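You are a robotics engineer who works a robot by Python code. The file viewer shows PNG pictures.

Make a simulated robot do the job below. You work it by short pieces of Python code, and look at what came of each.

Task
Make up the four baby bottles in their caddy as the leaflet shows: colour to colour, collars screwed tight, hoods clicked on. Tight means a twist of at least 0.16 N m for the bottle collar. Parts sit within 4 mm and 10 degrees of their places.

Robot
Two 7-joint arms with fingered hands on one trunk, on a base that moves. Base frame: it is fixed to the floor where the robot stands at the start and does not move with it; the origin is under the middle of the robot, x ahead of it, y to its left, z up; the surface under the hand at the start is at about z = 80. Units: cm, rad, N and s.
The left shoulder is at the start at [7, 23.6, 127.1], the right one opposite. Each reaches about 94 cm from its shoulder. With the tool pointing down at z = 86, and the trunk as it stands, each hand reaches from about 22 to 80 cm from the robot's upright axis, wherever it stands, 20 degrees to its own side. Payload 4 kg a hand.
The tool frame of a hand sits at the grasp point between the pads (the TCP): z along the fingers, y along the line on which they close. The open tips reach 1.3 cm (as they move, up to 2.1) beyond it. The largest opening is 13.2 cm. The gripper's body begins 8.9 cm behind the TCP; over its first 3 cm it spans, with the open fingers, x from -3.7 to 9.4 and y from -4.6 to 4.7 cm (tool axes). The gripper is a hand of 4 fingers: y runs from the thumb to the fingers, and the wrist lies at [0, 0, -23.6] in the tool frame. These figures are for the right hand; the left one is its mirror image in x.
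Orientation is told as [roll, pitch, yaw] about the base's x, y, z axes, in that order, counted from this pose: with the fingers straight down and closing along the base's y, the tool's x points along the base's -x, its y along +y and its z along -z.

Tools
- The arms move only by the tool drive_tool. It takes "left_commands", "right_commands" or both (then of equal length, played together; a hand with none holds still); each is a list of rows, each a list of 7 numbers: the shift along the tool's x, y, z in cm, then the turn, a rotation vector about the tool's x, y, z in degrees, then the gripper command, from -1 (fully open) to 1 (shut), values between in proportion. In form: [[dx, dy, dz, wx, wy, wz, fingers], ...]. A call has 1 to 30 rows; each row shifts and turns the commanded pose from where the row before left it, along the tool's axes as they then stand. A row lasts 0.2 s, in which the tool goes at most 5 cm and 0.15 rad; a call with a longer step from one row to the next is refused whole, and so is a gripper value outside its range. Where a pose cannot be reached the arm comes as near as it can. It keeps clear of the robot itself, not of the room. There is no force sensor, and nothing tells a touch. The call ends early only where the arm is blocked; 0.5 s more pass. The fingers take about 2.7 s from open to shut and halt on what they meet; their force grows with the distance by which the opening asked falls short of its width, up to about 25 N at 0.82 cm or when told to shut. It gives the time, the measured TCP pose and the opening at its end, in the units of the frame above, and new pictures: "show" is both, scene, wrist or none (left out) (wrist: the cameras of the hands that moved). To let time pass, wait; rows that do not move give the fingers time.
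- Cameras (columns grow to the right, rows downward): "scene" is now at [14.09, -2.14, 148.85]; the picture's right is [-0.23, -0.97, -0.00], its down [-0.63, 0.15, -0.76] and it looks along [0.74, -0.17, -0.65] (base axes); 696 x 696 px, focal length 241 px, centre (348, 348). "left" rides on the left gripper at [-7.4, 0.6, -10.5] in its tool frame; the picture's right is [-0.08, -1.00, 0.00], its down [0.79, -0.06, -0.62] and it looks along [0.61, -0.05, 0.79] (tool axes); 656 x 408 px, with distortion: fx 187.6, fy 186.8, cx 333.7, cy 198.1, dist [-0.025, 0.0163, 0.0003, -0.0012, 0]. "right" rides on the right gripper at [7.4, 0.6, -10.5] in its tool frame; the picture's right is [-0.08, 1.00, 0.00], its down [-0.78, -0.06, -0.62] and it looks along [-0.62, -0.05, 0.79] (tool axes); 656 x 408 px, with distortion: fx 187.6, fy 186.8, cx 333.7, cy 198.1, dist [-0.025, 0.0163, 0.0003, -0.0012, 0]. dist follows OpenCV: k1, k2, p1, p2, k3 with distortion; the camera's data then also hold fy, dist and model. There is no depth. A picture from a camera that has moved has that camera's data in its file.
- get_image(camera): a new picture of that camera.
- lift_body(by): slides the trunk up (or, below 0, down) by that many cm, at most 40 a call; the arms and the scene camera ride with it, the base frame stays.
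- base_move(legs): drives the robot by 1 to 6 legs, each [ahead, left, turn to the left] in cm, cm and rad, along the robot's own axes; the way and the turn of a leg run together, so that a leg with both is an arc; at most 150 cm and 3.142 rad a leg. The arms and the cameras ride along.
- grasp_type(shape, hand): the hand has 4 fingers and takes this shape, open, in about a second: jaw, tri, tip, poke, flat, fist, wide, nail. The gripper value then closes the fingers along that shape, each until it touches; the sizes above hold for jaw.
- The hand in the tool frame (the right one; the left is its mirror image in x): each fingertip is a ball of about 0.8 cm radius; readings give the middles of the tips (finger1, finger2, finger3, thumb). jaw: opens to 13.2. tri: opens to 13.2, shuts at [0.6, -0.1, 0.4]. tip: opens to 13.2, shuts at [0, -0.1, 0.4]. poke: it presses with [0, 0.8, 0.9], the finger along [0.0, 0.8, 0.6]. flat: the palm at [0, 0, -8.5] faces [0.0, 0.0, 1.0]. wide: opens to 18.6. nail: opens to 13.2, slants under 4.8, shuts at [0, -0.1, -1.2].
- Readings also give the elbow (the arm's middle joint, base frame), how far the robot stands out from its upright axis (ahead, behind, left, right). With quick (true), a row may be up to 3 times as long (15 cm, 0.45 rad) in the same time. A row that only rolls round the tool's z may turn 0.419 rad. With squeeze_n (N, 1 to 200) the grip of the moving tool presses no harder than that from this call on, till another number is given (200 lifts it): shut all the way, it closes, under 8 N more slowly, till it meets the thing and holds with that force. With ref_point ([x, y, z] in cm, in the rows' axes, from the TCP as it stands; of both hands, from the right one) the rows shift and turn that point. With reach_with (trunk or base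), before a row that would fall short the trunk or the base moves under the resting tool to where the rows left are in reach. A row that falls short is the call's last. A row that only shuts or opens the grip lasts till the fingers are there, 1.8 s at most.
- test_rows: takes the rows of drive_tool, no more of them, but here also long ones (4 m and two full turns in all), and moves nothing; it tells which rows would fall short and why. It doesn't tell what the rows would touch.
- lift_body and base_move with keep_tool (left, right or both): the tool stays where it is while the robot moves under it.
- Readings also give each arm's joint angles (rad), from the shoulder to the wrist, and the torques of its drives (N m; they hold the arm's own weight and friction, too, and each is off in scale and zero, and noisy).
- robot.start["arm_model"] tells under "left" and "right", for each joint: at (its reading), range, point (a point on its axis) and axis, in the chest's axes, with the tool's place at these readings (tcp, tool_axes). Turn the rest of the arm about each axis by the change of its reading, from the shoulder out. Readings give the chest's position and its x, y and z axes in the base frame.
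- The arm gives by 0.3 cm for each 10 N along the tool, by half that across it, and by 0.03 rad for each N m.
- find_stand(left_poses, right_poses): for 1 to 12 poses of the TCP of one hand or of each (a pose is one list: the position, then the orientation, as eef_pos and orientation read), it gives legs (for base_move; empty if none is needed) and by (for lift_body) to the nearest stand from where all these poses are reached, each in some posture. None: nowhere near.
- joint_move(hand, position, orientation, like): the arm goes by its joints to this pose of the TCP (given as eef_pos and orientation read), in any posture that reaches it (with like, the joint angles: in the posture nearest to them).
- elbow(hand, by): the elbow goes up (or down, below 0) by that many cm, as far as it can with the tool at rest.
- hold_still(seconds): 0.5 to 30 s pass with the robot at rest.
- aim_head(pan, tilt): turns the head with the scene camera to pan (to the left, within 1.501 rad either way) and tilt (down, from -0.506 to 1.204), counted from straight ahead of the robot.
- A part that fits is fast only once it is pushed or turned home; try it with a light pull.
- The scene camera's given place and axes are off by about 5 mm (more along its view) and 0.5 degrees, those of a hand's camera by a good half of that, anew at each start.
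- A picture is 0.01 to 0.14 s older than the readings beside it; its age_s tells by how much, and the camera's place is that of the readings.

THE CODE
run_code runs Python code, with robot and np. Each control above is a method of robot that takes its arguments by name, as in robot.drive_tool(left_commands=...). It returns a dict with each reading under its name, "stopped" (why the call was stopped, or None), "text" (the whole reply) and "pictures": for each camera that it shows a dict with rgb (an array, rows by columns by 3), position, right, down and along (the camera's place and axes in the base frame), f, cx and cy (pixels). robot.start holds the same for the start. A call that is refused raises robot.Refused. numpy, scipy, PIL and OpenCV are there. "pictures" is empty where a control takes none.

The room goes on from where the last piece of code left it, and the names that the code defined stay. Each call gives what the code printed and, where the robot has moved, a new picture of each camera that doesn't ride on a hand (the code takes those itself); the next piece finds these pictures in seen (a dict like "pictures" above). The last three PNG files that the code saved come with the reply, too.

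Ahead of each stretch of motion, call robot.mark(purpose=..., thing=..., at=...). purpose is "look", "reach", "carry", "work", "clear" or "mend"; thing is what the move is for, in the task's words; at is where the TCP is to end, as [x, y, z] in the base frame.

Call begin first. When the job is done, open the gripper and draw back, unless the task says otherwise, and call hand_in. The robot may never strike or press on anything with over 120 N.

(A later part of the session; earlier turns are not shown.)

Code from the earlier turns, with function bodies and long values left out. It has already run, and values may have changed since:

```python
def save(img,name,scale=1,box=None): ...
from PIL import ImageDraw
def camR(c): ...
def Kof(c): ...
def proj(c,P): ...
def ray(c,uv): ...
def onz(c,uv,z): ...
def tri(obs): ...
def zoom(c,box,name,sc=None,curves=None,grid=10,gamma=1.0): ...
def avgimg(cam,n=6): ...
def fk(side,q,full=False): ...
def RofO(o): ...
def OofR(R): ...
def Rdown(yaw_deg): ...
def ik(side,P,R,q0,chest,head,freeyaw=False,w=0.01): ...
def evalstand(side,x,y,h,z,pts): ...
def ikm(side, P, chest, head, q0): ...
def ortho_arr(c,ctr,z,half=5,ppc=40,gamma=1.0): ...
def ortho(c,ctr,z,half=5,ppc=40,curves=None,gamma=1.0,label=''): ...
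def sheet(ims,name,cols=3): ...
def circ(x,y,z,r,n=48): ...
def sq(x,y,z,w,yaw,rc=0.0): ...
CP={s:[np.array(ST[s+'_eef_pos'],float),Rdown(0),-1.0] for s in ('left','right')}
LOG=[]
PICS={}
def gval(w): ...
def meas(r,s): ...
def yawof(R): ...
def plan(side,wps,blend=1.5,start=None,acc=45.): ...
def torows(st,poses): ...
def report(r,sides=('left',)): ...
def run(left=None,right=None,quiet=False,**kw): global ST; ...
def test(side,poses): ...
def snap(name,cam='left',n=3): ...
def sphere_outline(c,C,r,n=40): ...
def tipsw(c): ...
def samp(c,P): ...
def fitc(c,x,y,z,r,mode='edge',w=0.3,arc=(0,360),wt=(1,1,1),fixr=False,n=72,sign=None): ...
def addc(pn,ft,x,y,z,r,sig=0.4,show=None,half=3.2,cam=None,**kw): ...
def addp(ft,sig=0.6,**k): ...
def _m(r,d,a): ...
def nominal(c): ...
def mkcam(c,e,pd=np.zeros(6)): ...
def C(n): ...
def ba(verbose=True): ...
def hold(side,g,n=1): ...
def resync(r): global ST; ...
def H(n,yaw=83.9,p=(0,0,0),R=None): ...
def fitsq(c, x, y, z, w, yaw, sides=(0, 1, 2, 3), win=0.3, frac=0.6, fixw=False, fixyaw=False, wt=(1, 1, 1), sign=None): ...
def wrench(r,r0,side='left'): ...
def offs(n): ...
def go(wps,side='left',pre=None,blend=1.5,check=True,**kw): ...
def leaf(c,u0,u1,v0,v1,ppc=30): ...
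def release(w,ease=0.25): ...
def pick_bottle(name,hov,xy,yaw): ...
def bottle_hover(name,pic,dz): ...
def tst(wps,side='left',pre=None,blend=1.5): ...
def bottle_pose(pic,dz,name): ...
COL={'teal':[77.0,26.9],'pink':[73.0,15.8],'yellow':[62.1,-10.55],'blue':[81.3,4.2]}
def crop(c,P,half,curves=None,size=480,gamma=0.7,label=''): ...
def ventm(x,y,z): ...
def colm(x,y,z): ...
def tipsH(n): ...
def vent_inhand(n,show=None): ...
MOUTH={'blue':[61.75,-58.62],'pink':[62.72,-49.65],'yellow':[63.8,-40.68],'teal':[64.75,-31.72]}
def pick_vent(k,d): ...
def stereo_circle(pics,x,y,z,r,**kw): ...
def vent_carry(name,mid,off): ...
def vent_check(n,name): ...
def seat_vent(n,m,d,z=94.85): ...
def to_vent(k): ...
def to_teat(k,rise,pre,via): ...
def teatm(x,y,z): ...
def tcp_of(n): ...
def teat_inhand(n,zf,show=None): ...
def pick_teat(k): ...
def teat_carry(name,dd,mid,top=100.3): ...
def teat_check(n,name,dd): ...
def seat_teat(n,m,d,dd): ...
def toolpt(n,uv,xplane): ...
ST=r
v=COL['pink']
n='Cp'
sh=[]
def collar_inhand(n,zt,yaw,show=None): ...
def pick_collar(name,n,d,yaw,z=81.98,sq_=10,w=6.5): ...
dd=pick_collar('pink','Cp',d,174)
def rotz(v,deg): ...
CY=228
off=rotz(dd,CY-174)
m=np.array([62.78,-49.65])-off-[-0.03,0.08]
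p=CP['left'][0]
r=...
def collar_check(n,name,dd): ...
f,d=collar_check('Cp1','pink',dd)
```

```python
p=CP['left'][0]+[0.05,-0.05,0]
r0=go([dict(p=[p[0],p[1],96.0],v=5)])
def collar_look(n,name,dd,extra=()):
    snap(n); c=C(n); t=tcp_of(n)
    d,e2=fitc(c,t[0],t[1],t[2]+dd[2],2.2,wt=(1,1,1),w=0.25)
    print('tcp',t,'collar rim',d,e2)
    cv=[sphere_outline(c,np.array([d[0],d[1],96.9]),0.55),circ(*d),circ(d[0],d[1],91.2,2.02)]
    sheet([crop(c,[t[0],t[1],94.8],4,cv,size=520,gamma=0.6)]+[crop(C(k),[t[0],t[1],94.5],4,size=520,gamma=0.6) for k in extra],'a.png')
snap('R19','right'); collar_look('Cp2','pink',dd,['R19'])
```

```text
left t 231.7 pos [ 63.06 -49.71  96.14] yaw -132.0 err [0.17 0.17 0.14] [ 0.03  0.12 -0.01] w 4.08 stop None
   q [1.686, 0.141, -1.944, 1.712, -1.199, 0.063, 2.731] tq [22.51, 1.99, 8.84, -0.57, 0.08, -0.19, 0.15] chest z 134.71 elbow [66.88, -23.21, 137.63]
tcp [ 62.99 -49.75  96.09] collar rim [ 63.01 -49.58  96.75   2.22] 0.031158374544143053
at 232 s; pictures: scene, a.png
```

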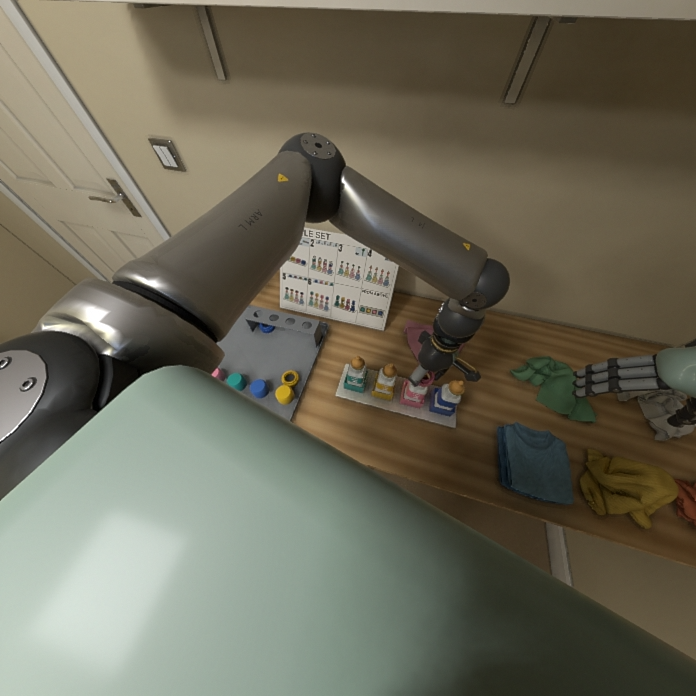

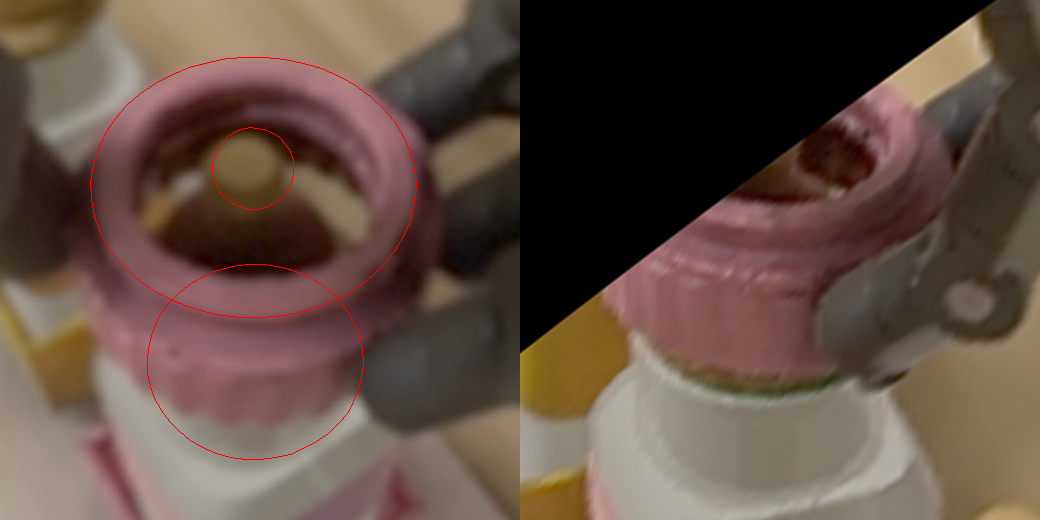

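```python
p=CP['left'][0]+[-0.14,0.05,0]
for z in (95.3,95.0,94.7,94.4,94.1):
    r=go([dict(p=[p[0],p[1],z],v=2)],quiet=True); w=wrench(r,r0)
    print(z,r['left_eef_pos'],w,r['left_joint torques'])
    if w[2]<-3.5: break
snap('R20','right'); collar_look('Cp3','pink',dd,['R20']); print(r['left_fingertips'])
```

```text
95.3 [62.85, -49.77, 95.61] [-0.41 -0.96 -0.68  0.24 -0.21  0.02] [22.31, 1.22, 8.82, -0.6, 0.1, -0.29, 0.17]
95.0 [62.83, -49.63, 95.21] [ 0.25 -1.1  -1.85  0.31  0.07  0.02] [22.01, 1.31, 8.36, -0.83, 0.1, -0.15, 0.17]
94.7 [62.86, -49.63, 94.86] [-0.6  -0.84 -1.01  0.3  -0.2  -0.01] [22.31, 0.99, 8.54, -0.48, 0.04, -0.21, 0.14]
94.4 [62.82, -49.76, 94.62] [ 0.12 -0.53 -0.83  0.3  -0.12  0.02] [22.33, 1.45, 8.48, -0.77, -0.11, -0.27, 0.17]
94.1 [62.84, -49.65, 94.59] [-0.49 -1.05 -6.43  0.35 -0.04  0.02] [19.9, 0.94, 7.08, -0.47, 0.07, -0.08, 0.17]
tcp [ 62.75 -49.71  94.55] collar rim [ 62.81 -49.51  95.22   2.27] 0.02739279048607912
[[-2.24, 2.1, 0.5], [0.03, 3.09, 0.46], [2.32, 2.15, 0.46], [-0.05, -3.33, 0.37]]
at 234 s; pictures: scene, a.png
```

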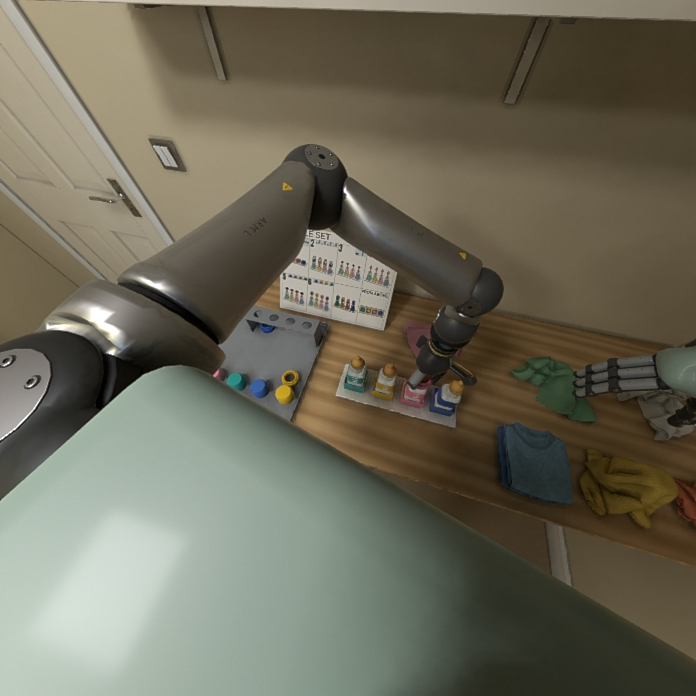

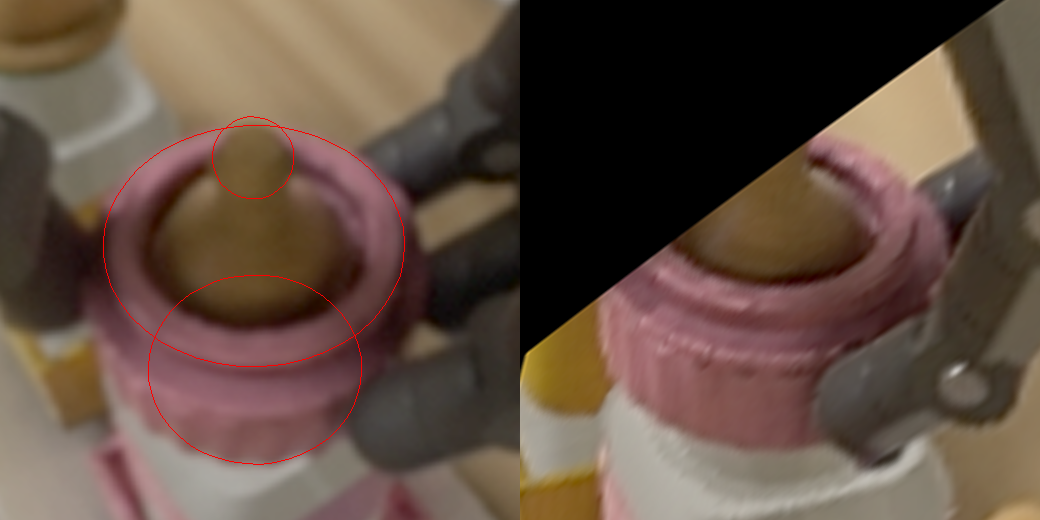

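```python
SC={}
def screw_init(off_world):
    SC['yaw']=yawof(CP['left'][1])%360 if yawof(CP['left'][1])%360<300 else yawof(CP['left'][1])%360-360
    SC['off']=rotz(off_world,-SC['yaw']); SC['ax']=CP['left'][0][:2]+off_world; SC['z']=CP['left'][0][2]; SC['tot']=0
def screw_rows(deg,dz,step=8.4,g=1.0):
    n=int(np.ceil(abs(deg)/step)); out=[]
    for i in range(1,n+1):
        y=SC['yaw']-deg*i/n; xy=SC['ax']-rotz(SC['off'],y)
        out.append((np.array([xy[0],xy[1],SC['z']+dz*i/n]),Rdown(y),g))
    SC['yaw']-=deg; SC['z']+=dz; return out
def screw(deg,dz,step=8.4,**kw):
    r=run(left=screw_rows(deg,dz,step),quiet=True,**kw); SC['tot']+=deg; w=wrench(r,SC['ref'])
    ye=(yawof(meas(r,'left')[1])-SC['yaw']+180)%360-180
    print('tot %d yaw %.0f (lag %.2f) zcmd %.2f'%(SC['tot'],SC['yaw'],ye,SC['z']),r['left_eef_pos'],'F',w[:3],'t7 %.2f'%r['left_joint torques'][6],'q7 %.2f'%r['left_joint angles'][6],'w',r['left_width'],r['stopped'] or '')
    return r,w
screw_init(np.array([0,0.13])); SC['ref']=r0
robot.mark(purpose='work',thing='pink collar',at=[62.8,-49.65,94.2])
for i in range(3):
    r,w=screw(45,-0.03)
    if r['left_joint torques'][6]<0.03: break
snap('R21','right'); collar_look('Cp4','pink',dd,['R21']); print(r['left_fingertips'])
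```

```text
tot 45 yaw 183 (lag 0.13) zcmd 94.07 [62.82, -49.66, 94.55] F [ 0.65 -0.57 -6.43] t7 0.15 q7 2.00 w 4.12 
tot 90 yaw 138 (lag 0.25) zcmd 94.04 [62.78, -49.47, 94.4] F [ 3.45  0.69 -6.42] t7 0.15 q7 1.27 w 4.08 
tot 135 yaw 93 (lag -0.01) zcmd 94.01 [62.78, -49.54, 94.45] F [ 5.14 -2.37 -9.81] t7 0.12 q7 0.52 w 4.08 
tcp [ 62.76 -49.55  94.44] collar rim [ 62.81 -49.71  95.11   2.22] 0.030186653619545867
[[-2.24, 2.1, 0.5], [-0.01, 3.19, 0.53], [2.35, 2.26, 0.58], [0.05, -3.27, 0.22]]
at 239 s; pictures: scene, a.png
```

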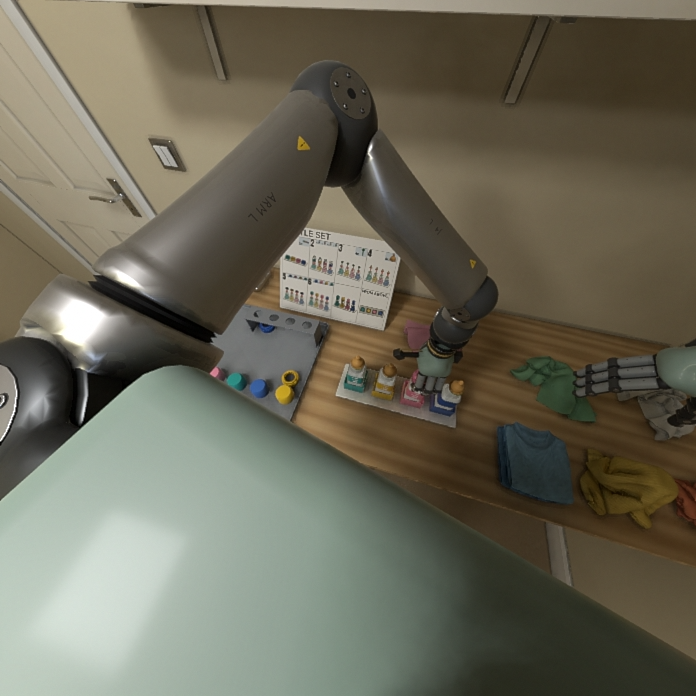

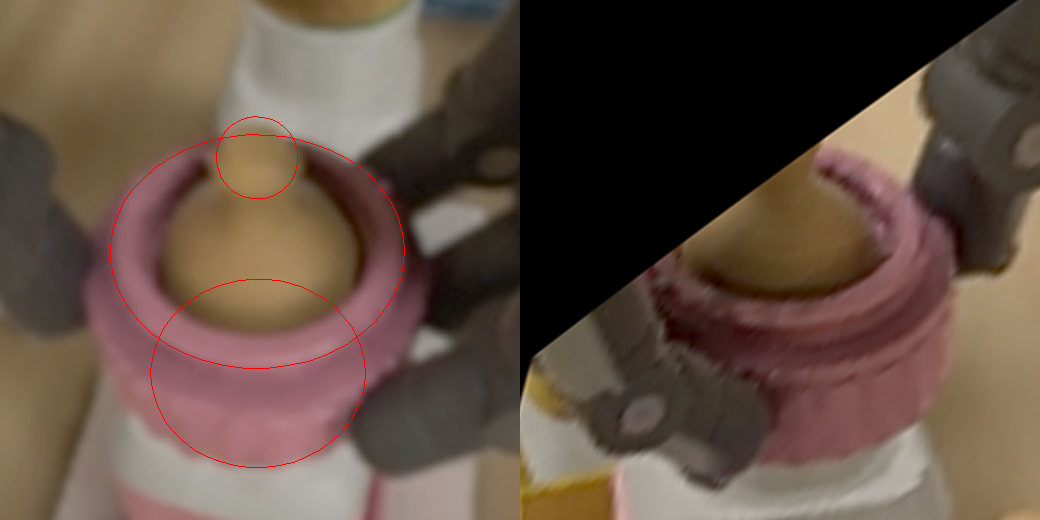

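```python
for i in range(6):
    r,w=screw(30,-0.025)
    if r['left_joint torques'][6]<0.04 or r['left_joint angles'][6]<-2.3: break
print(r['left_elbow'])
snap('R22','right'); collar_look('Cp5','pink',dd,['R22']); print(r['left_fingertips'])
```

```text
tot 165 yaw 63 (lag 0.31) zcmd 93.98 [62.9, -49.41, 94.46] F [ 4.08 -0.1  -8.55] t7 0.14 q7 0.01 w 4.08 
tot 195 yaw 33 (lag 0.12) zcmd 93.96 [62.95, -49.45, 94.42] F [ 4.73 -2.02 -9.81] t7 0.11 q7 -0.53 w 4.08 
tot 225 yaw 3 (lag 0.15) zcmd 93.93 [62.94, -49.44, 94.33] F [ 4.32 -1.02 -9.07] t7 0.16 q7 -1.04 w 4.08 
tot 255 yaw -27 (lag 0.01) zcmd 93.91 [62.99, -49.48, 94.3] F [ 5.    0.77 -8.29] t7 0.08 q7 -1.57 w 4.08 
tot 285 yaw -57 (lag 0.10) zcmd 93.88 [63.01, -49.68, 94.44] F [  6.5   -1.4  -10.65] t7 0.12 q7 -2.10 w 4.08 
tot 315 yaw -87 (lag 0.08) zcmd 93.86 [62.96, -49.73, 94.43] F [  7.88  -0.35 -10.04] t7 0.19 q7 -2.58 w 4.08 
[63.6, -28.15, 145.04]
tcp [ 62.88 -49.78  94.32] collar rim [ 62.77 -49.83  94.99   1.97] 0.05437232763065858
[[-2.24, 2.1, 0.5], [-0.01, 3.19, 0.53], [2.33, 2.27, 0.45], [0.05, -3.27, 0.22]]
at 247 s; pictures: scene, a.png
```

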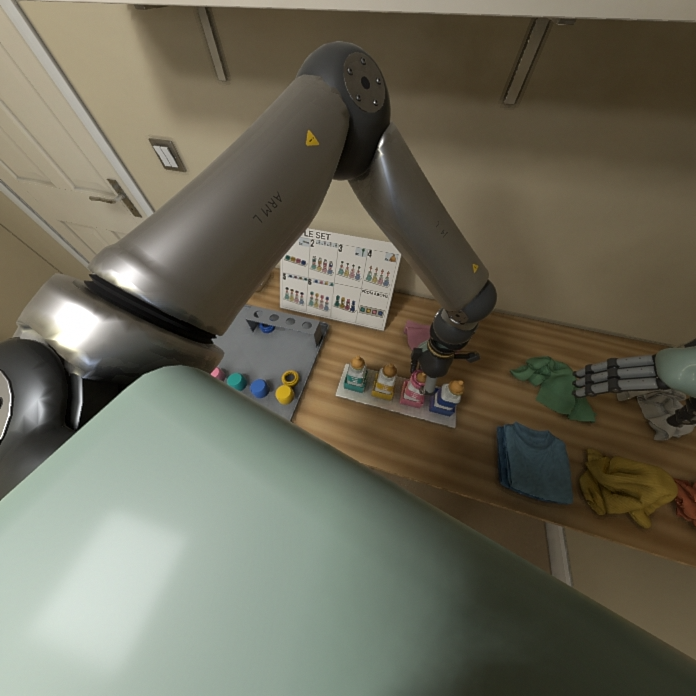

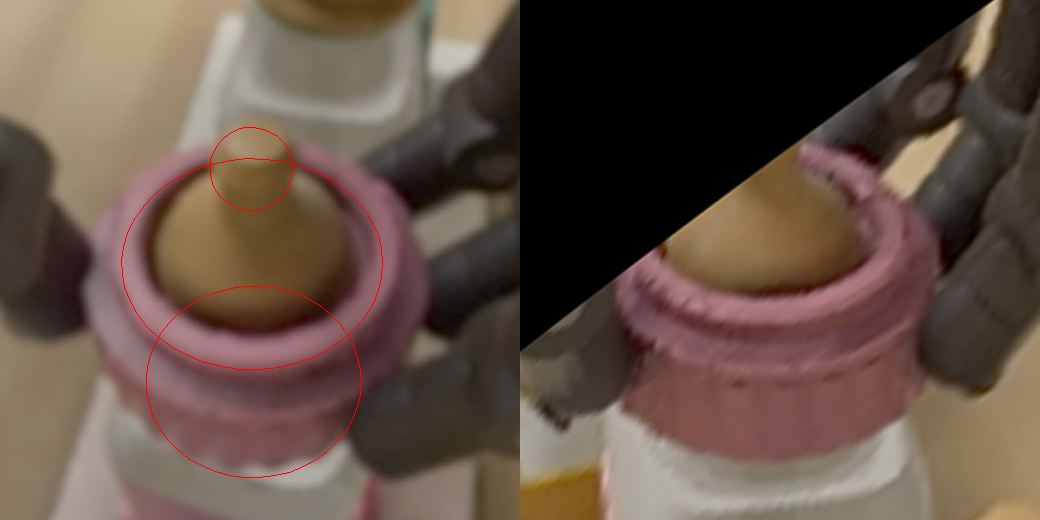

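```python
def gridded(im,step=50):
    d=ImageDraw.Draw(im)
    for y in range(0,im.height,step): d.line([(0,y),(im.width,y)],fill=(255,255,0),width=1)
    return im
sheet([gridded(crop(C(k),[62.75,-49.65,92],4.5,size=720,gamma=0.75,label=k),80) for k in ('R18','R20','R21','R22')],'a.png',2)
for n in ('Cp3','Cp4','Cp5'):
    c=C(n); t=tcp_of(n); yw=yawof(PICS[n]['cp'][1])
    print(n,t,fitc(H(n,yw),0,0,0.67,1.7,wt=(1,1,1),w=0.25,arc=(yw-70,yw+70),fixr=True))
for l in LOG[-16:]: print(l['time'],l['left_eef_pos'],l['chest position'],l['left_joint angles'],l['left_joint torques'])
```

```text
Cp3 [ 62.75 -49.71  94.55] (array([0.02, 0.15, 0.67, 1.7 ]), np.float64(0.019700566841721612))
Cp4 [ 62.76 -49.55  94.44] (array([ 0.04, -0.13,  0.67,  1.7 ]), np.float64(0.010841163899087625))
Cp5 [ 62.88 -49.78  94.32] (array([-0.09,  0.16,  0.67,  1.7 ]), np.float64(0.011899413219015997))
230.5 [62.86, -49.54, 99.41] [19.59, -34.11, 134.71] [1.747, 0.154, -1.909, 1.752, -1.232, 0.115, 2.759] [22.5, 2.5, 8.7, -1.35, -0.06, -0.07, 0.11]
231.7 [63.06, -49.71, 96.14] [19.61, -34.11, 134.71] [1.686, 0.141, -1.944, 1.712, -1.199, 0.063, 2.731] [22.51, 1.99, 8.84, -0.57, 0.08, -0.19, 0.15]
232.4 [62.85, -49.77, 95.61] [19.6, -34.12, 134.71] [1.676, 0.138, -1.95, 1.709, -1.194, 0.052, 2.733] [22.31, 1.22, 8.82, -0.6, 0.1, -0.29, 0.17]
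233.1 [62.83, -49.63, 95.21] [19.6, -34.12, 134.71] [1.669, 0.136, -1.953, 1.705, -1.19, 0.047, 2.73] [22.01, 1.31, 8.36, -0.83, 0.1, -0.15, 0.17]
233.5 [62.86, -49.63, 94.86] [19.6, -34.12, 134.71] [1.663, 0.136, -1.955, 1.705, -1.189, 0.042, 2.73] [22.31, 0.99, 8.54, -0.48, 0.04, -0.21, 0.14]
234.0 [62.82, -49.76, 94.62] [19.59, -34.12, 134.71] [1.658, 0.134, -1.958, 1.698, -1.185, 0.038, 2.724] [22.33, 1.45, 8.48, -0.77, -0.11, -0.27, 0.17]
234.4 [62.84, -49.65, 94.59] [19.69, -34.06, 134.75] [1.655, 0.134, -1.958, 1.698, -1.183, 0.035, 2.724] [19.9, 0.94, 7.08, -0.47, 0.07, -0.08, 0.17]
236.0 [62.82, -49.66, 94.55] [19.62, -34.05, 134.59] [1.744, 0.098, -2.07, 1.721, -1.066, 0.098, 1.995] [20.75, 1.27, 6.76, -0.54, 0.13, -0.03, 0.15]
237.6 [62.78, -49.47, 94.4] [19.52, -34.06, 134.76] [1.826, 0.051, -2.183, 1.744, -0.937, 0.148, 1.269] [21.08, 3.02, 6.3, -1.2, -0.03, -0.18, 0.15]
239.1 [62.78, -49.54, 94.45] [19.55, -34.02, 134.71] [1.887, 0.01, -2.265, 1.758, -0.834, 0.19, 0.52] [20.05, 2.04, 6.18, -2.07, 0.24, -0.25, 0.12]
240.3 [62.9, -49.41, 94.46] [19.51, -34.08, 134.77] [1.899, 0.002, -2.286, 1.761, -0.812, 0.197, 0.012] [20.57, 2.1, 5.71, -1.2, 0.0, -0.02, 0.14]
241.7 [62.95, -49.45, 94.42] [19.56, -34.13, 134.75] [1.881, 0.01, -2.267, 1.752, -0.836, 0.19, -0.529] [19.69, 2.18, 6.26, -1.83, 0.26, -0.14, 0.11]
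243.0 [62.94, -49.44, 94.33] [19.69, -34.05, 134.6] [1.89, 0.003, -2.272, 1.754, -0.833, 0.195, -1.045] [19.89, 2.33, 6.1, -1.58, -0.03, -0.21, 0.16]
244.2 [62.99, -49.48, 94.3] [19.66, -34.06, 134.64] [1.892, 0.005, -2.278, 1.756, -0.822, 0.192, -1.569] [20.82, 3.05, 5.5, -1.45, -0.21, -0.36, 0.08]
245.3 [63.01, -49.68, 94.44] [19.48, -34.02, 134.83] [1.874, 0.01, -2.262, 1.747, -0.843, 0.185, -2.105] [20.09, 2.44, 5.16, -2.36, -0.25, -0.34, 0.12]
246.5 [62.96, -49.73, 94.43] [19.47, -34.06, 134.82] [1.929, -0.037, -2.337, 1.758, -0.749, 0.216, -2.58] [20.7, 3.47, 4.83, -2.54, -0.24, -0.41, 0.19]
at 247 s; pictures: a.png
```

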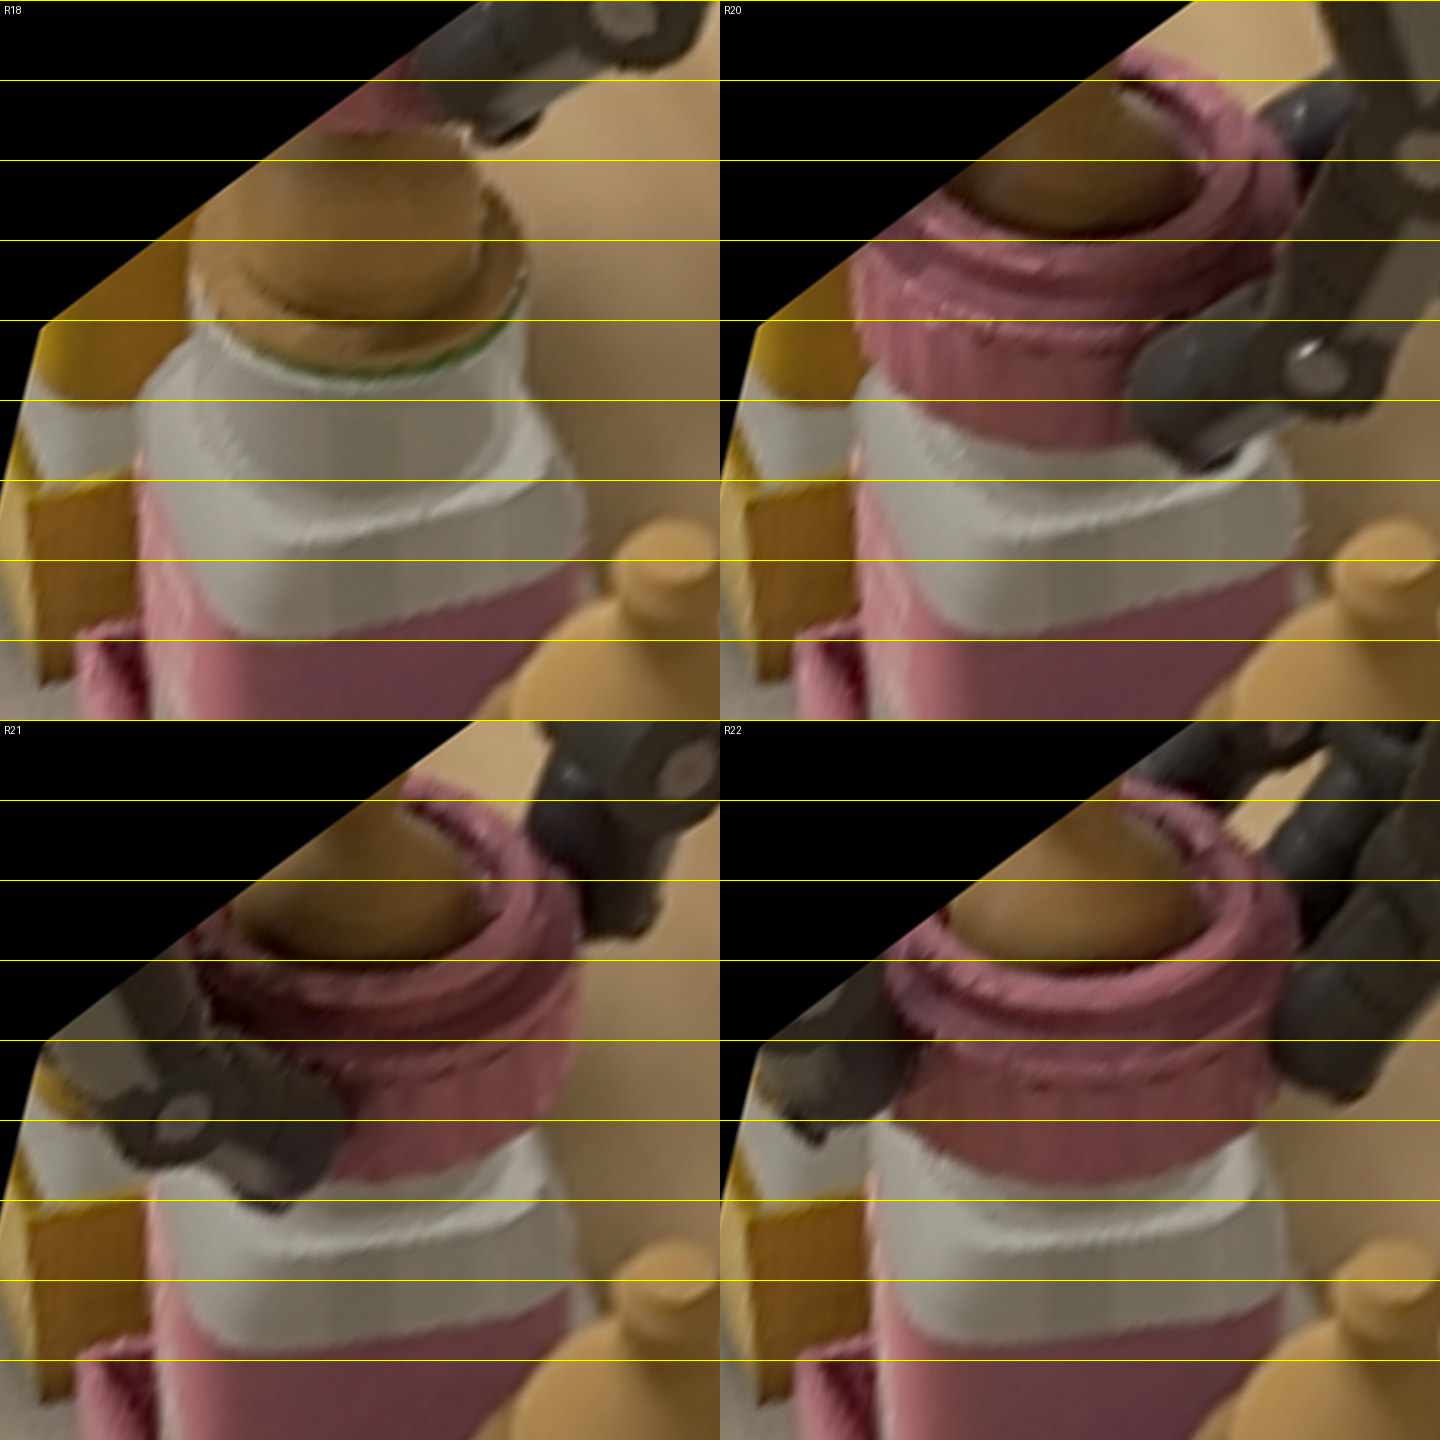

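```python
p,R,_=CP['left']; p=p.copy()
r=go([dict(p=p+[0,0,0.9],v=2)]); rfree=r
snap('R23','right'); snap('Cp6')
sheet([gridded(crop(C(k),[62.75,-49.65,92],4.5,size=720,gamma=0.75,label=k),80) for k in ('R22','R23')],'a.png',2)
```

```text
left t 247.4 pos [ 62.96 -49.66  94.9 ] yaw -86.9 err [0.12 0.13 0.14] [-0.11 -0.12  0.08] w 4.08 stop None
   q [1.943, -0.033, -2.328, 1.766, -0.756, 0.227, -2.578] tq [22.03, 3.32, 6.78, -2.84, 0.03, -0.11, 0.11] chest z 134.82 elbow [63.65, -27.6, 145.47]
at 247 s; pictures: scene, a.png
```

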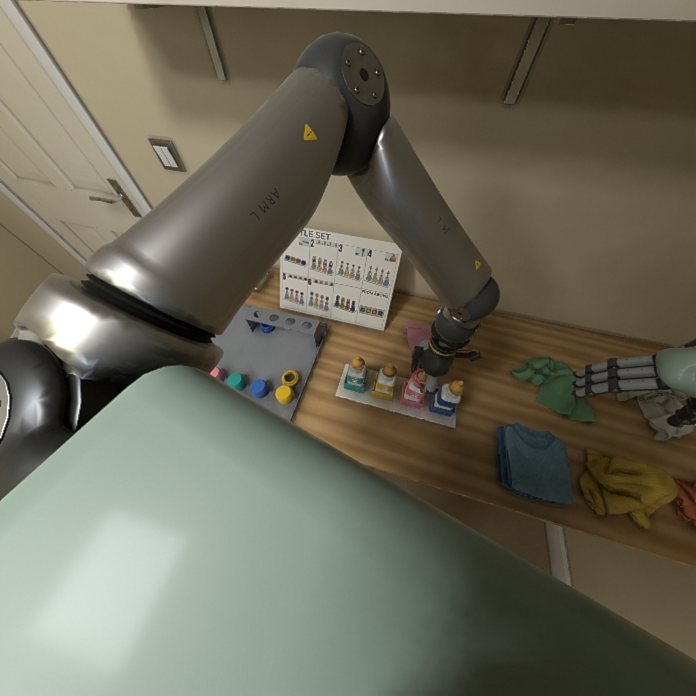

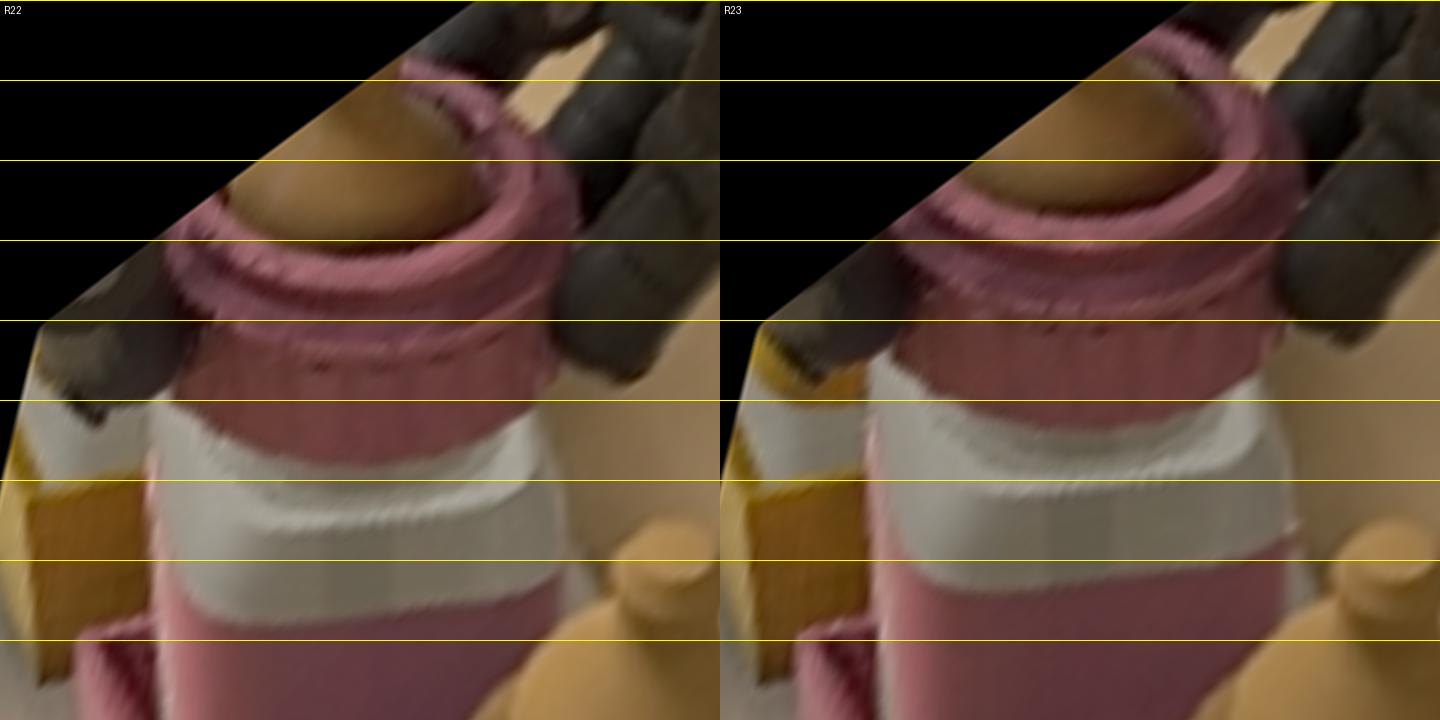

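```python
def regrip(to_yaw,z,w=6.5,lift=0.0,sq_=10):
    xy=CP['left'][0][:2].copy(); R=CP['left'][1]; y0=SC['yaw']
    P=np.r_[xy,z]; rows=[(P,R,1.0),(P,R,gval(w))]
    P2=np.r_[SC['ax'],z+lift]; rows.append((P2,R,gval(w)))
    n=int(np.ceil(abs(to_yaw-y0)/22))+1
    s=np.linspace(0,1,n+1)[1:]; wts=np.ones(n); wts[0]=wts[-1]=0.5; s=np.cumsum(wts)/wts.sum()
    rows+=[(P2,Rdown(y0+(to_yaw-y0)*k),gval(w)) for k in s]
    P3=np.r_[SC['ax']-rotz(SC['off'],to_yaw),z]; R3=Rdown(to_yaw)
    rows+=[(P3,R3,gval(w)),(P3,R3,1.0),(P3,R3,1.0),(P3,R3,1.0)]
    SC['yaw']=to_yaw; SC['z']=z
    r=run(left=rows,squeeze_n=sq_); print(r['left_fingertips']); SC['ref']=r; return r
_torows=torows
def torows(st,poses):
    rows=_torows(st,poses)
    return [[0.0 if abs(x)<1e-7 else x for x in r] for r in rows]
r=regrip(228,94.22)
for i in range(10):
    r,w=screw(30,-0.022-(0.12 if i==0 else 0))
    if r['left_joint torques'][6]<0.04 or r['left_joint angles'][6]<-2.3: break
snap('R24','right'); snap('Cp7')
sheet([gridded(crop(C(k),[62.75,-49.65,92],4.5,size=720,gamma=0.75,label=k),80) for k in ('R22','R24')],'a.png',2)
```

```text
left t 254.3 pos [ 62.86 -49.64  94.39] yaw -132.4 err [0.11 0.19 0.17] [ 0.03  0.12 -0.35] w 4.28 stop None
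   q [1.585, 0.161, -1.869, 1.682, -1.272, -0.019, 2.683] tq [22.18, 1.33, 8.83, -0.19, 0.02, -0.2, 0.15] chest z 134.6 elbow [67.52, -22.8, 134.22]
[[-2.3, 2.17, 0.53], [-0.01, 3.19, 0.53], [2.33, 2.27, 0.45], [0.01, -3.52, 0.45]]
tot 345 yaw 198 (lag -0.20) zcmd 94.08 [62.77, -49.63, 94.39] F [-1.03  0.26 -1.89] t7 0.11 q7 2.19 w 4.11 
tot 375 yaw 168 (lag -0.12) zcmd 94.06 [62.79, -49.54, 94.31] F [ 0.5   0.44 -5.21] t7 0.18 q7 1.70 w 4.11 
tot 405 yaw 138 (lag 0.43) zcmd 94.03 [62.74, -49.6, 94.21] F [ 0.49  0.52 -6.81] t7 0.11 q7 1.22 w 4.11 
tot 435 yaw 108 (lag 0.06) zcmd 94.01 [62.75, -49.56, 94.19] F [ 3.9   0.3  -6.46] t7 0.15 q7 0.73 w 4.13 
tot 465 yaw 78 (lag -0.02) zcmd 93.99 [62.65, -49.57, 94.05] F [ 4.26 -0.77 -8.46] t7 0.09 q7 0.24 w 4.13 
tot 495 yaw 48 (lag -0.16) zcmd 93.97 [62.83, -49.53, 94.14] F [ 5.94  0.2  -9.65] t7 0.11 q7 -0.26 w 4.13 
tot 525 yaw 18 (lag -0.01) zcmd 93.95 [62.87, -49.51, 94.1] F [ 5.57  0.83 -8.65] t7 0.12 q7 -0.79 w 4.13 
tot 555 yaw -12 (lag -0.09) zcmd 93.92 [62.86, -49.51, 94.03] F [ 6.47  1.23 -7.98] t7 0.10 q7 -1.31 w 4.13 
tot 585 yaw -42 (lag 0.00) zcmd 93.90 [62.88, -49.53, 93.99] F [  5.53  -0.3  -10.41] t7 0.14 q7 -1.84 w 4.12 
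tot 615 yaw -72 (lag 0.04) zcmd 93.88 [62.79, -49.55, 93.99] F [ 6.84 -0.71 -9.29] t7 0.10 q7 -2.35 w 4.12
at 266 s; pictures: scene, a.png
```

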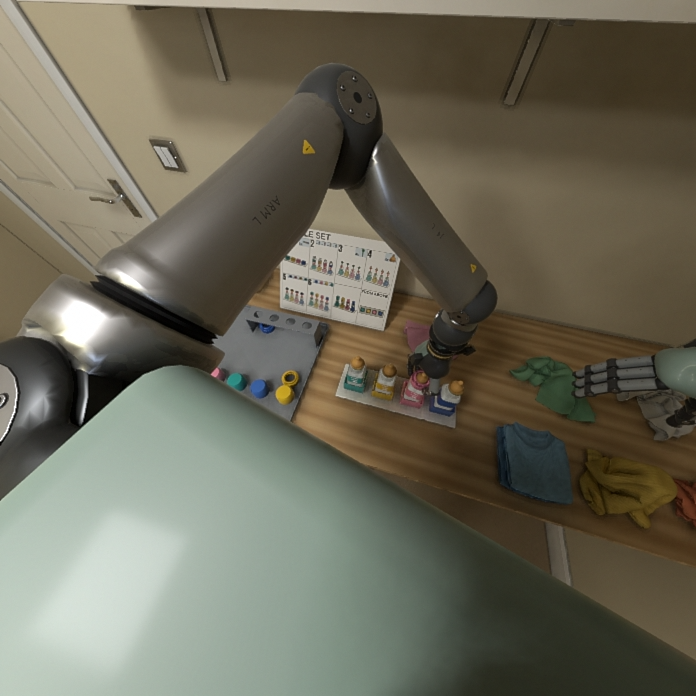

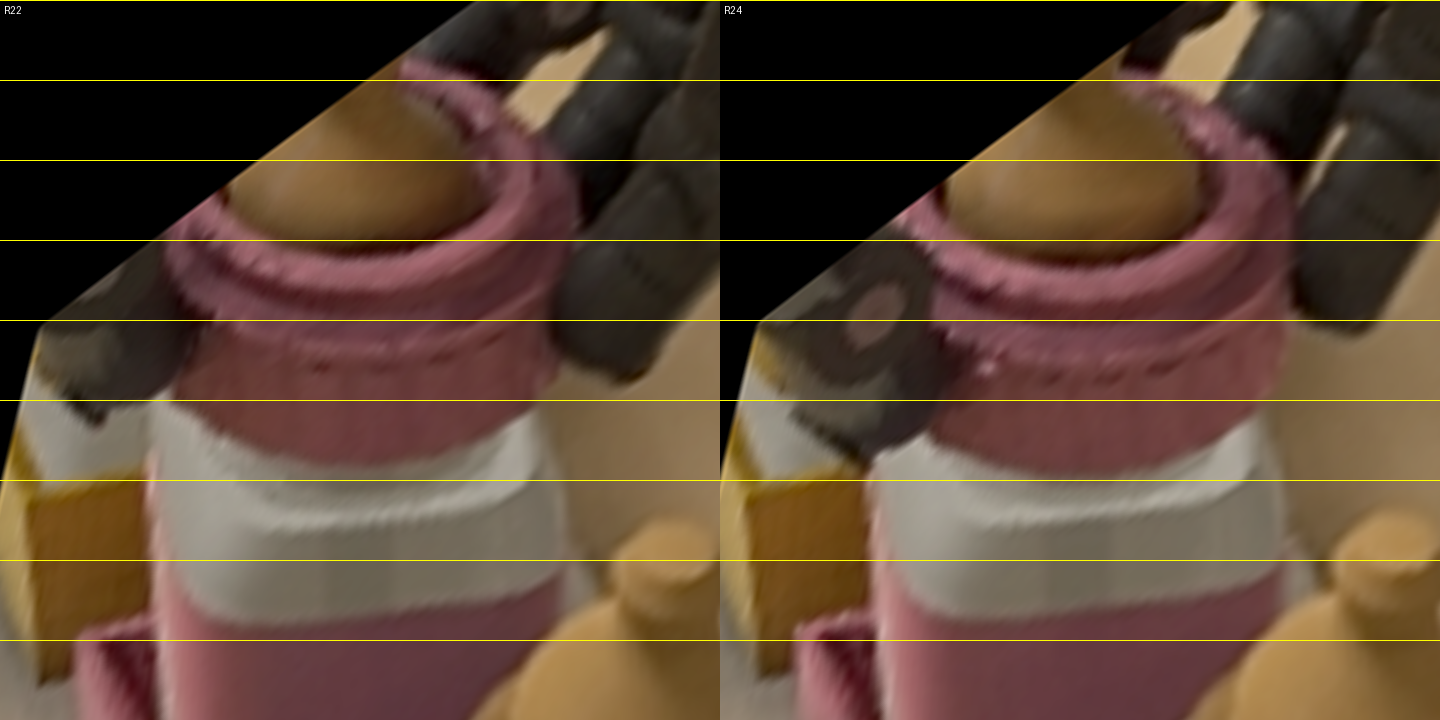

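```python
import inspect
print(CP['left'][0], yawof(CP['left'][1]), CP['left'][2])
print({k:(v if k not in('ref',) else '...') for k,v in SC.items()})
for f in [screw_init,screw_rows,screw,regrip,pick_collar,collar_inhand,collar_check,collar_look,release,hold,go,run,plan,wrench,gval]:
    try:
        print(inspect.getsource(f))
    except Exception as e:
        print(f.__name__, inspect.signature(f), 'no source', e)
print(ST['text'])
```

```text
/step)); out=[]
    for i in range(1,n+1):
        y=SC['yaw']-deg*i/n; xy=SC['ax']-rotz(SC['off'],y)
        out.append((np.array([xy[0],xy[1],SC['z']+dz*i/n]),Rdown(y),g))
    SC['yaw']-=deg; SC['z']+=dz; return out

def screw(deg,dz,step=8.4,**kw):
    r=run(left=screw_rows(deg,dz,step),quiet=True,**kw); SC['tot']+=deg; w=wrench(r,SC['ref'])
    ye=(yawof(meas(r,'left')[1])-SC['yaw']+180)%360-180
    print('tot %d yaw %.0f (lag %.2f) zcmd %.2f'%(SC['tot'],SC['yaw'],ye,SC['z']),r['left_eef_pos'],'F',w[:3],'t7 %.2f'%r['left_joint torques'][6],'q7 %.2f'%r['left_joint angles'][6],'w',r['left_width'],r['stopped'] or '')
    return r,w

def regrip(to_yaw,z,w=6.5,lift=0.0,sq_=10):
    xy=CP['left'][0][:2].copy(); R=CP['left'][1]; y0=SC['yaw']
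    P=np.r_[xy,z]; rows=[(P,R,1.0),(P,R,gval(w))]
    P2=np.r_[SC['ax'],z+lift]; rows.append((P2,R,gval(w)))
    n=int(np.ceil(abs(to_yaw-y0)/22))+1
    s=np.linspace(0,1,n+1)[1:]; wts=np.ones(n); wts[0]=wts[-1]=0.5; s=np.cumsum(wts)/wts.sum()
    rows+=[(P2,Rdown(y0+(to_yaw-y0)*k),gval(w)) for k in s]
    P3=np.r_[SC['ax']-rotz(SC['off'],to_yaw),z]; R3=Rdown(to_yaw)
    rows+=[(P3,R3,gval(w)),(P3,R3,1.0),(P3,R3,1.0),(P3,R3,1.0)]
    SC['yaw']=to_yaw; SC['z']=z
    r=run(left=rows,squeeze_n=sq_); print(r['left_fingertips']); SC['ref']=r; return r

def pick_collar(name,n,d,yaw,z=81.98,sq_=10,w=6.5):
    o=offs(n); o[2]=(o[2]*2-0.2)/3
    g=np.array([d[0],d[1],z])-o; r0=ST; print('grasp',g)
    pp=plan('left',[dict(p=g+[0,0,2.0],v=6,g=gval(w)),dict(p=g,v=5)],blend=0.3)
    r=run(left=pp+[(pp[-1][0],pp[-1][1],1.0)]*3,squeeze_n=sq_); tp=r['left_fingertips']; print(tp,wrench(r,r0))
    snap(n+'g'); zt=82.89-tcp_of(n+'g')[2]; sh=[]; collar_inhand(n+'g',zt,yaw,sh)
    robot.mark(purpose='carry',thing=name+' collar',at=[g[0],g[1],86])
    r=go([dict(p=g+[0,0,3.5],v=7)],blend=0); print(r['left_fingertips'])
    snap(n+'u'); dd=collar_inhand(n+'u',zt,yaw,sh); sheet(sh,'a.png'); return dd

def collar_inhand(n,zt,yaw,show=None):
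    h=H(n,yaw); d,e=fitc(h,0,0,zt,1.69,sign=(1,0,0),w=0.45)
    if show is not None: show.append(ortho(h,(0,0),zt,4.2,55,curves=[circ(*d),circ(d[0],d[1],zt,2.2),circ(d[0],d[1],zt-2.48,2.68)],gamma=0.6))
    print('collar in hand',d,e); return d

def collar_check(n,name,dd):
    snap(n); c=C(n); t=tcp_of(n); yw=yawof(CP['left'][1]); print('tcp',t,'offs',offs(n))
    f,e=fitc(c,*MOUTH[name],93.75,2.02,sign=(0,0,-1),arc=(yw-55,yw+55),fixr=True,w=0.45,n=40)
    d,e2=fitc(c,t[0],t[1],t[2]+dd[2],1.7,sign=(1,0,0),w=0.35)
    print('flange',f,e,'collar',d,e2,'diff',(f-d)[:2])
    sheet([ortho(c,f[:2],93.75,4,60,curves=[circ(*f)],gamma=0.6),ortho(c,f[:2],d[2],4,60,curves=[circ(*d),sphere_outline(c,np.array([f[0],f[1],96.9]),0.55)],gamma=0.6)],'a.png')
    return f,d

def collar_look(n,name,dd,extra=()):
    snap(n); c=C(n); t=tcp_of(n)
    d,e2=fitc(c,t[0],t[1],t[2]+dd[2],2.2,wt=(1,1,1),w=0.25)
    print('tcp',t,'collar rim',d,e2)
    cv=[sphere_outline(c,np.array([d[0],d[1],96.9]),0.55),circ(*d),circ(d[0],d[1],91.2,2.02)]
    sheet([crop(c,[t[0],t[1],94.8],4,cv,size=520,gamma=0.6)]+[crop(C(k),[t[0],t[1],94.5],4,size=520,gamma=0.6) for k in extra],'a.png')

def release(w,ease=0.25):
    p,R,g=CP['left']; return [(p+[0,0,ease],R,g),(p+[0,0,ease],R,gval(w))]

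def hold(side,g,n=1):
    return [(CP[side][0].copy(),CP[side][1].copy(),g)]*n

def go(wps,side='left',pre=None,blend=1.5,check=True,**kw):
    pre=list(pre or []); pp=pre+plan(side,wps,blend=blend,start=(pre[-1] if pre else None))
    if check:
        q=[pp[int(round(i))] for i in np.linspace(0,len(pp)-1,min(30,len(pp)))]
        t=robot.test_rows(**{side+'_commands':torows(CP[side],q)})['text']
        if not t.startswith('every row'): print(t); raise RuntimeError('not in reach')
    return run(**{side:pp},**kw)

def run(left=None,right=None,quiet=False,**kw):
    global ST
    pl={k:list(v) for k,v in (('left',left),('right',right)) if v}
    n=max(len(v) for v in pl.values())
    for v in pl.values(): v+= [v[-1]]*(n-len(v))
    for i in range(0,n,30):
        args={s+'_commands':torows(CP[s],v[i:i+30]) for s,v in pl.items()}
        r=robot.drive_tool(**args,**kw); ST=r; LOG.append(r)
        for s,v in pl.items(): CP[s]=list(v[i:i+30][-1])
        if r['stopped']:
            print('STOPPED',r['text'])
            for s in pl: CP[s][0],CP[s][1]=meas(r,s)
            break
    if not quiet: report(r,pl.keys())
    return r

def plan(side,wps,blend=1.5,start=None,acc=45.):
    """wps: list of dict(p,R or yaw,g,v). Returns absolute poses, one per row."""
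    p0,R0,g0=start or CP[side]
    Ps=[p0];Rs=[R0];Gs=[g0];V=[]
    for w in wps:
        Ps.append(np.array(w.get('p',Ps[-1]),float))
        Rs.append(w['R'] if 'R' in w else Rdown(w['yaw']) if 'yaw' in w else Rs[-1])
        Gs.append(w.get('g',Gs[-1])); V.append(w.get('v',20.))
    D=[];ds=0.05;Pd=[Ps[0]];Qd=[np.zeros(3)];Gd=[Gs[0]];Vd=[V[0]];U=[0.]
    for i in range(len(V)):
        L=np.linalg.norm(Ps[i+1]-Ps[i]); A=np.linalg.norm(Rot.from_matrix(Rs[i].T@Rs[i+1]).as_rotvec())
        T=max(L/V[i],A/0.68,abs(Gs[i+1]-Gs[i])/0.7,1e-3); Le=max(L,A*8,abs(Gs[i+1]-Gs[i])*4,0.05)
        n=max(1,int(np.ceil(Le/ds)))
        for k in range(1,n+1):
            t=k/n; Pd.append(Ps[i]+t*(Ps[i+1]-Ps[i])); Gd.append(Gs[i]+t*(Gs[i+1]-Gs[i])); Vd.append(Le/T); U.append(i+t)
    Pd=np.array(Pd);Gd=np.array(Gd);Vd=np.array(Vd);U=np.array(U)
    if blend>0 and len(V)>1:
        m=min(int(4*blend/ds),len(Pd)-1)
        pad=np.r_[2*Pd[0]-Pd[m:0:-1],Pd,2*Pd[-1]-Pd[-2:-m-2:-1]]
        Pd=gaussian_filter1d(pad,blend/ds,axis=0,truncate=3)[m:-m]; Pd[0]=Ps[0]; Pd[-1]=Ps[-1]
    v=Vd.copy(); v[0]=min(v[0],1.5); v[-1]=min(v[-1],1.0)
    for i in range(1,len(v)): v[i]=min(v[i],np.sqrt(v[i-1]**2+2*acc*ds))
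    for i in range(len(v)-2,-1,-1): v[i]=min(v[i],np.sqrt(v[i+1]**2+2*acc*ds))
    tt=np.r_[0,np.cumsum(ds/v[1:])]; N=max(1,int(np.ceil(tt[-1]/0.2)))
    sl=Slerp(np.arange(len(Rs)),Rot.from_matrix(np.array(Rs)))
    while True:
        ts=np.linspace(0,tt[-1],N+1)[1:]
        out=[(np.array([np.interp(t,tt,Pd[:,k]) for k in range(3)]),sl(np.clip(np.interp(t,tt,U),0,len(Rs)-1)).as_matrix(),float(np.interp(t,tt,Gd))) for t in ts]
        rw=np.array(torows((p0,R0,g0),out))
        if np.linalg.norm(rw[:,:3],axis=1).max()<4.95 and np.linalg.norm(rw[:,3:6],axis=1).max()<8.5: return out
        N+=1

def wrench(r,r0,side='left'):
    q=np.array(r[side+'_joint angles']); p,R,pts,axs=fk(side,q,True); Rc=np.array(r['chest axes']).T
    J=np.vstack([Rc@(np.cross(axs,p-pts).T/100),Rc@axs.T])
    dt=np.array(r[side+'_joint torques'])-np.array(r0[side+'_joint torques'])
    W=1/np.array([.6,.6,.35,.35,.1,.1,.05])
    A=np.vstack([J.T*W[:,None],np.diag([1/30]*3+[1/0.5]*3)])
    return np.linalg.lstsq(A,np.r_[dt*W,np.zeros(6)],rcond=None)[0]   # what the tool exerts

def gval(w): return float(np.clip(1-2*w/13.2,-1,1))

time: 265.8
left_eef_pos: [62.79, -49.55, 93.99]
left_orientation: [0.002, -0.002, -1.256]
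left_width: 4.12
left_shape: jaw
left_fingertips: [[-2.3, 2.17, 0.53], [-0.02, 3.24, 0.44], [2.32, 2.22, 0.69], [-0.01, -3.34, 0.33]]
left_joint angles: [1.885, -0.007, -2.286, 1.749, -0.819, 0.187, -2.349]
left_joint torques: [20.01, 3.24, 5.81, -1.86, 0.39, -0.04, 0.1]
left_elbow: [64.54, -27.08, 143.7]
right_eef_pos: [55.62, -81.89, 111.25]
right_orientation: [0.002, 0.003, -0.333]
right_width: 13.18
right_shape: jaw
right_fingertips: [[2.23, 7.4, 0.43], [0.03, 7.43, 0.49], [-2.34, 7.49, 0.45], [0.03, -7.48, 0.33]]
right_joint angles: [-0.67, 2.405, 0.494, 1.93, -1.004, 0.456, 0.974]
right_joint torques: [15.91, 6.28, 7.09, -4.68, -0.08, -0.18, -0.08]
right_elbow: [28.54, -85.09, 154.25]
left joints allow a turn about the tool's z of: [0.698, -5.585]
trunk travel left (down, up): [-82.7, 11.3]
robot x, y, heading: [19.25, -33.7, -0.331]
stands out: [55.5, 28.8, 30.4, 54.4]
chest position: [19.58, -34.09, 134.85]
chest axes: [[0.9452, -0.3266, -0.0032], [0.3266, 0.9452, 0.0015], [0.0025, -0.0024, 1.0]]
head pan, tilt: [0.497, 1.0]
at 266 s; pictures: none, as the robot has not moved
```

```python
print(CP['left'][0], yawof(CP['left'][1]), CP['left'][2])
print({k:(v if k not in('ref',) else '...') for k,v in SC.items()})
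```

```text
[ 62.86 -49.76  93.88] -72.0 1.0
{'yaw': -72, 'off': array([-0.1 , -0.09]), 'ax': array([ 62.75, -49.7 ]), 'z': 93.87999999999995, 'tot': 615, 'ref': '...'}
at 266 s; pictures: none, as the robot has not moved
```

```python
snap('S_pre_tight','scene'); snap('R_pre_tight','right')
robot.mark(purpose='work',thing='pink collar',at=[62.8,-49.7,93.9])
r=regrip(228,93.92)
print('t7',r['left_joint torques'],r['left_eef_pos'])
for k in range(3):
    r,w=screw(50,-0.04)
    if r['left_joint torques'][6]<0.0: break
snap('pk3'); 
sheet([crop(C('pk3'),[62.75,-49.7,94],4,size=520,gamma=0.6)],'a.png')
```

```text
left t 272.7 pos [ 62.83 -49.71  93.75] yaw -131.8 err [ 0.08  0.12 -0.17] [-0.08 -0.    0.22] w 4.19 stop None
   q [1.562, 0.159, -1.864, 1.672, -1.276, -0.042, 2.683] tq [21.9, 1.07, 8.64, 0.76, -0.1, 0.07, 0.17] chest z 134.76 elbow [67.13, -22.73, 133.95]
[[-2.28, 2.09, 0.51], [-0.12, 3.13, 0.46], [2.36, 2.25, 0.48], [-0.03, -3.49, 0.42]]
t7 [21.9, 1.07, 8.64, 0.76, -0.1, 0.07, 0.17] [62.83, -49.71, 93.75]
tot 665 yaw 178 (lag 0.02) zcmd 93.88 [62.71, -49.64, 93.73] F [ 2.56 -1.44 -1.86] t7 0.21 q7 1.87 w 4.12 
tot 715 yaw 128 (lag 0.11) zcmd 93.84 [62.71, -49.6, 93.69] F [ 5.27 -0.7  -0.82] t7 0.00 q7 1.05 w 4.11 
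tot 765 yaw 78 (lag 0.55) zcmd 93.80 [62.62, -49.66, 93.67] F [ 9.05  2.06 -4.04] t7 -0.25 q7 0.25 w 4.05
at 278 s; pictures: scene, a.png
```

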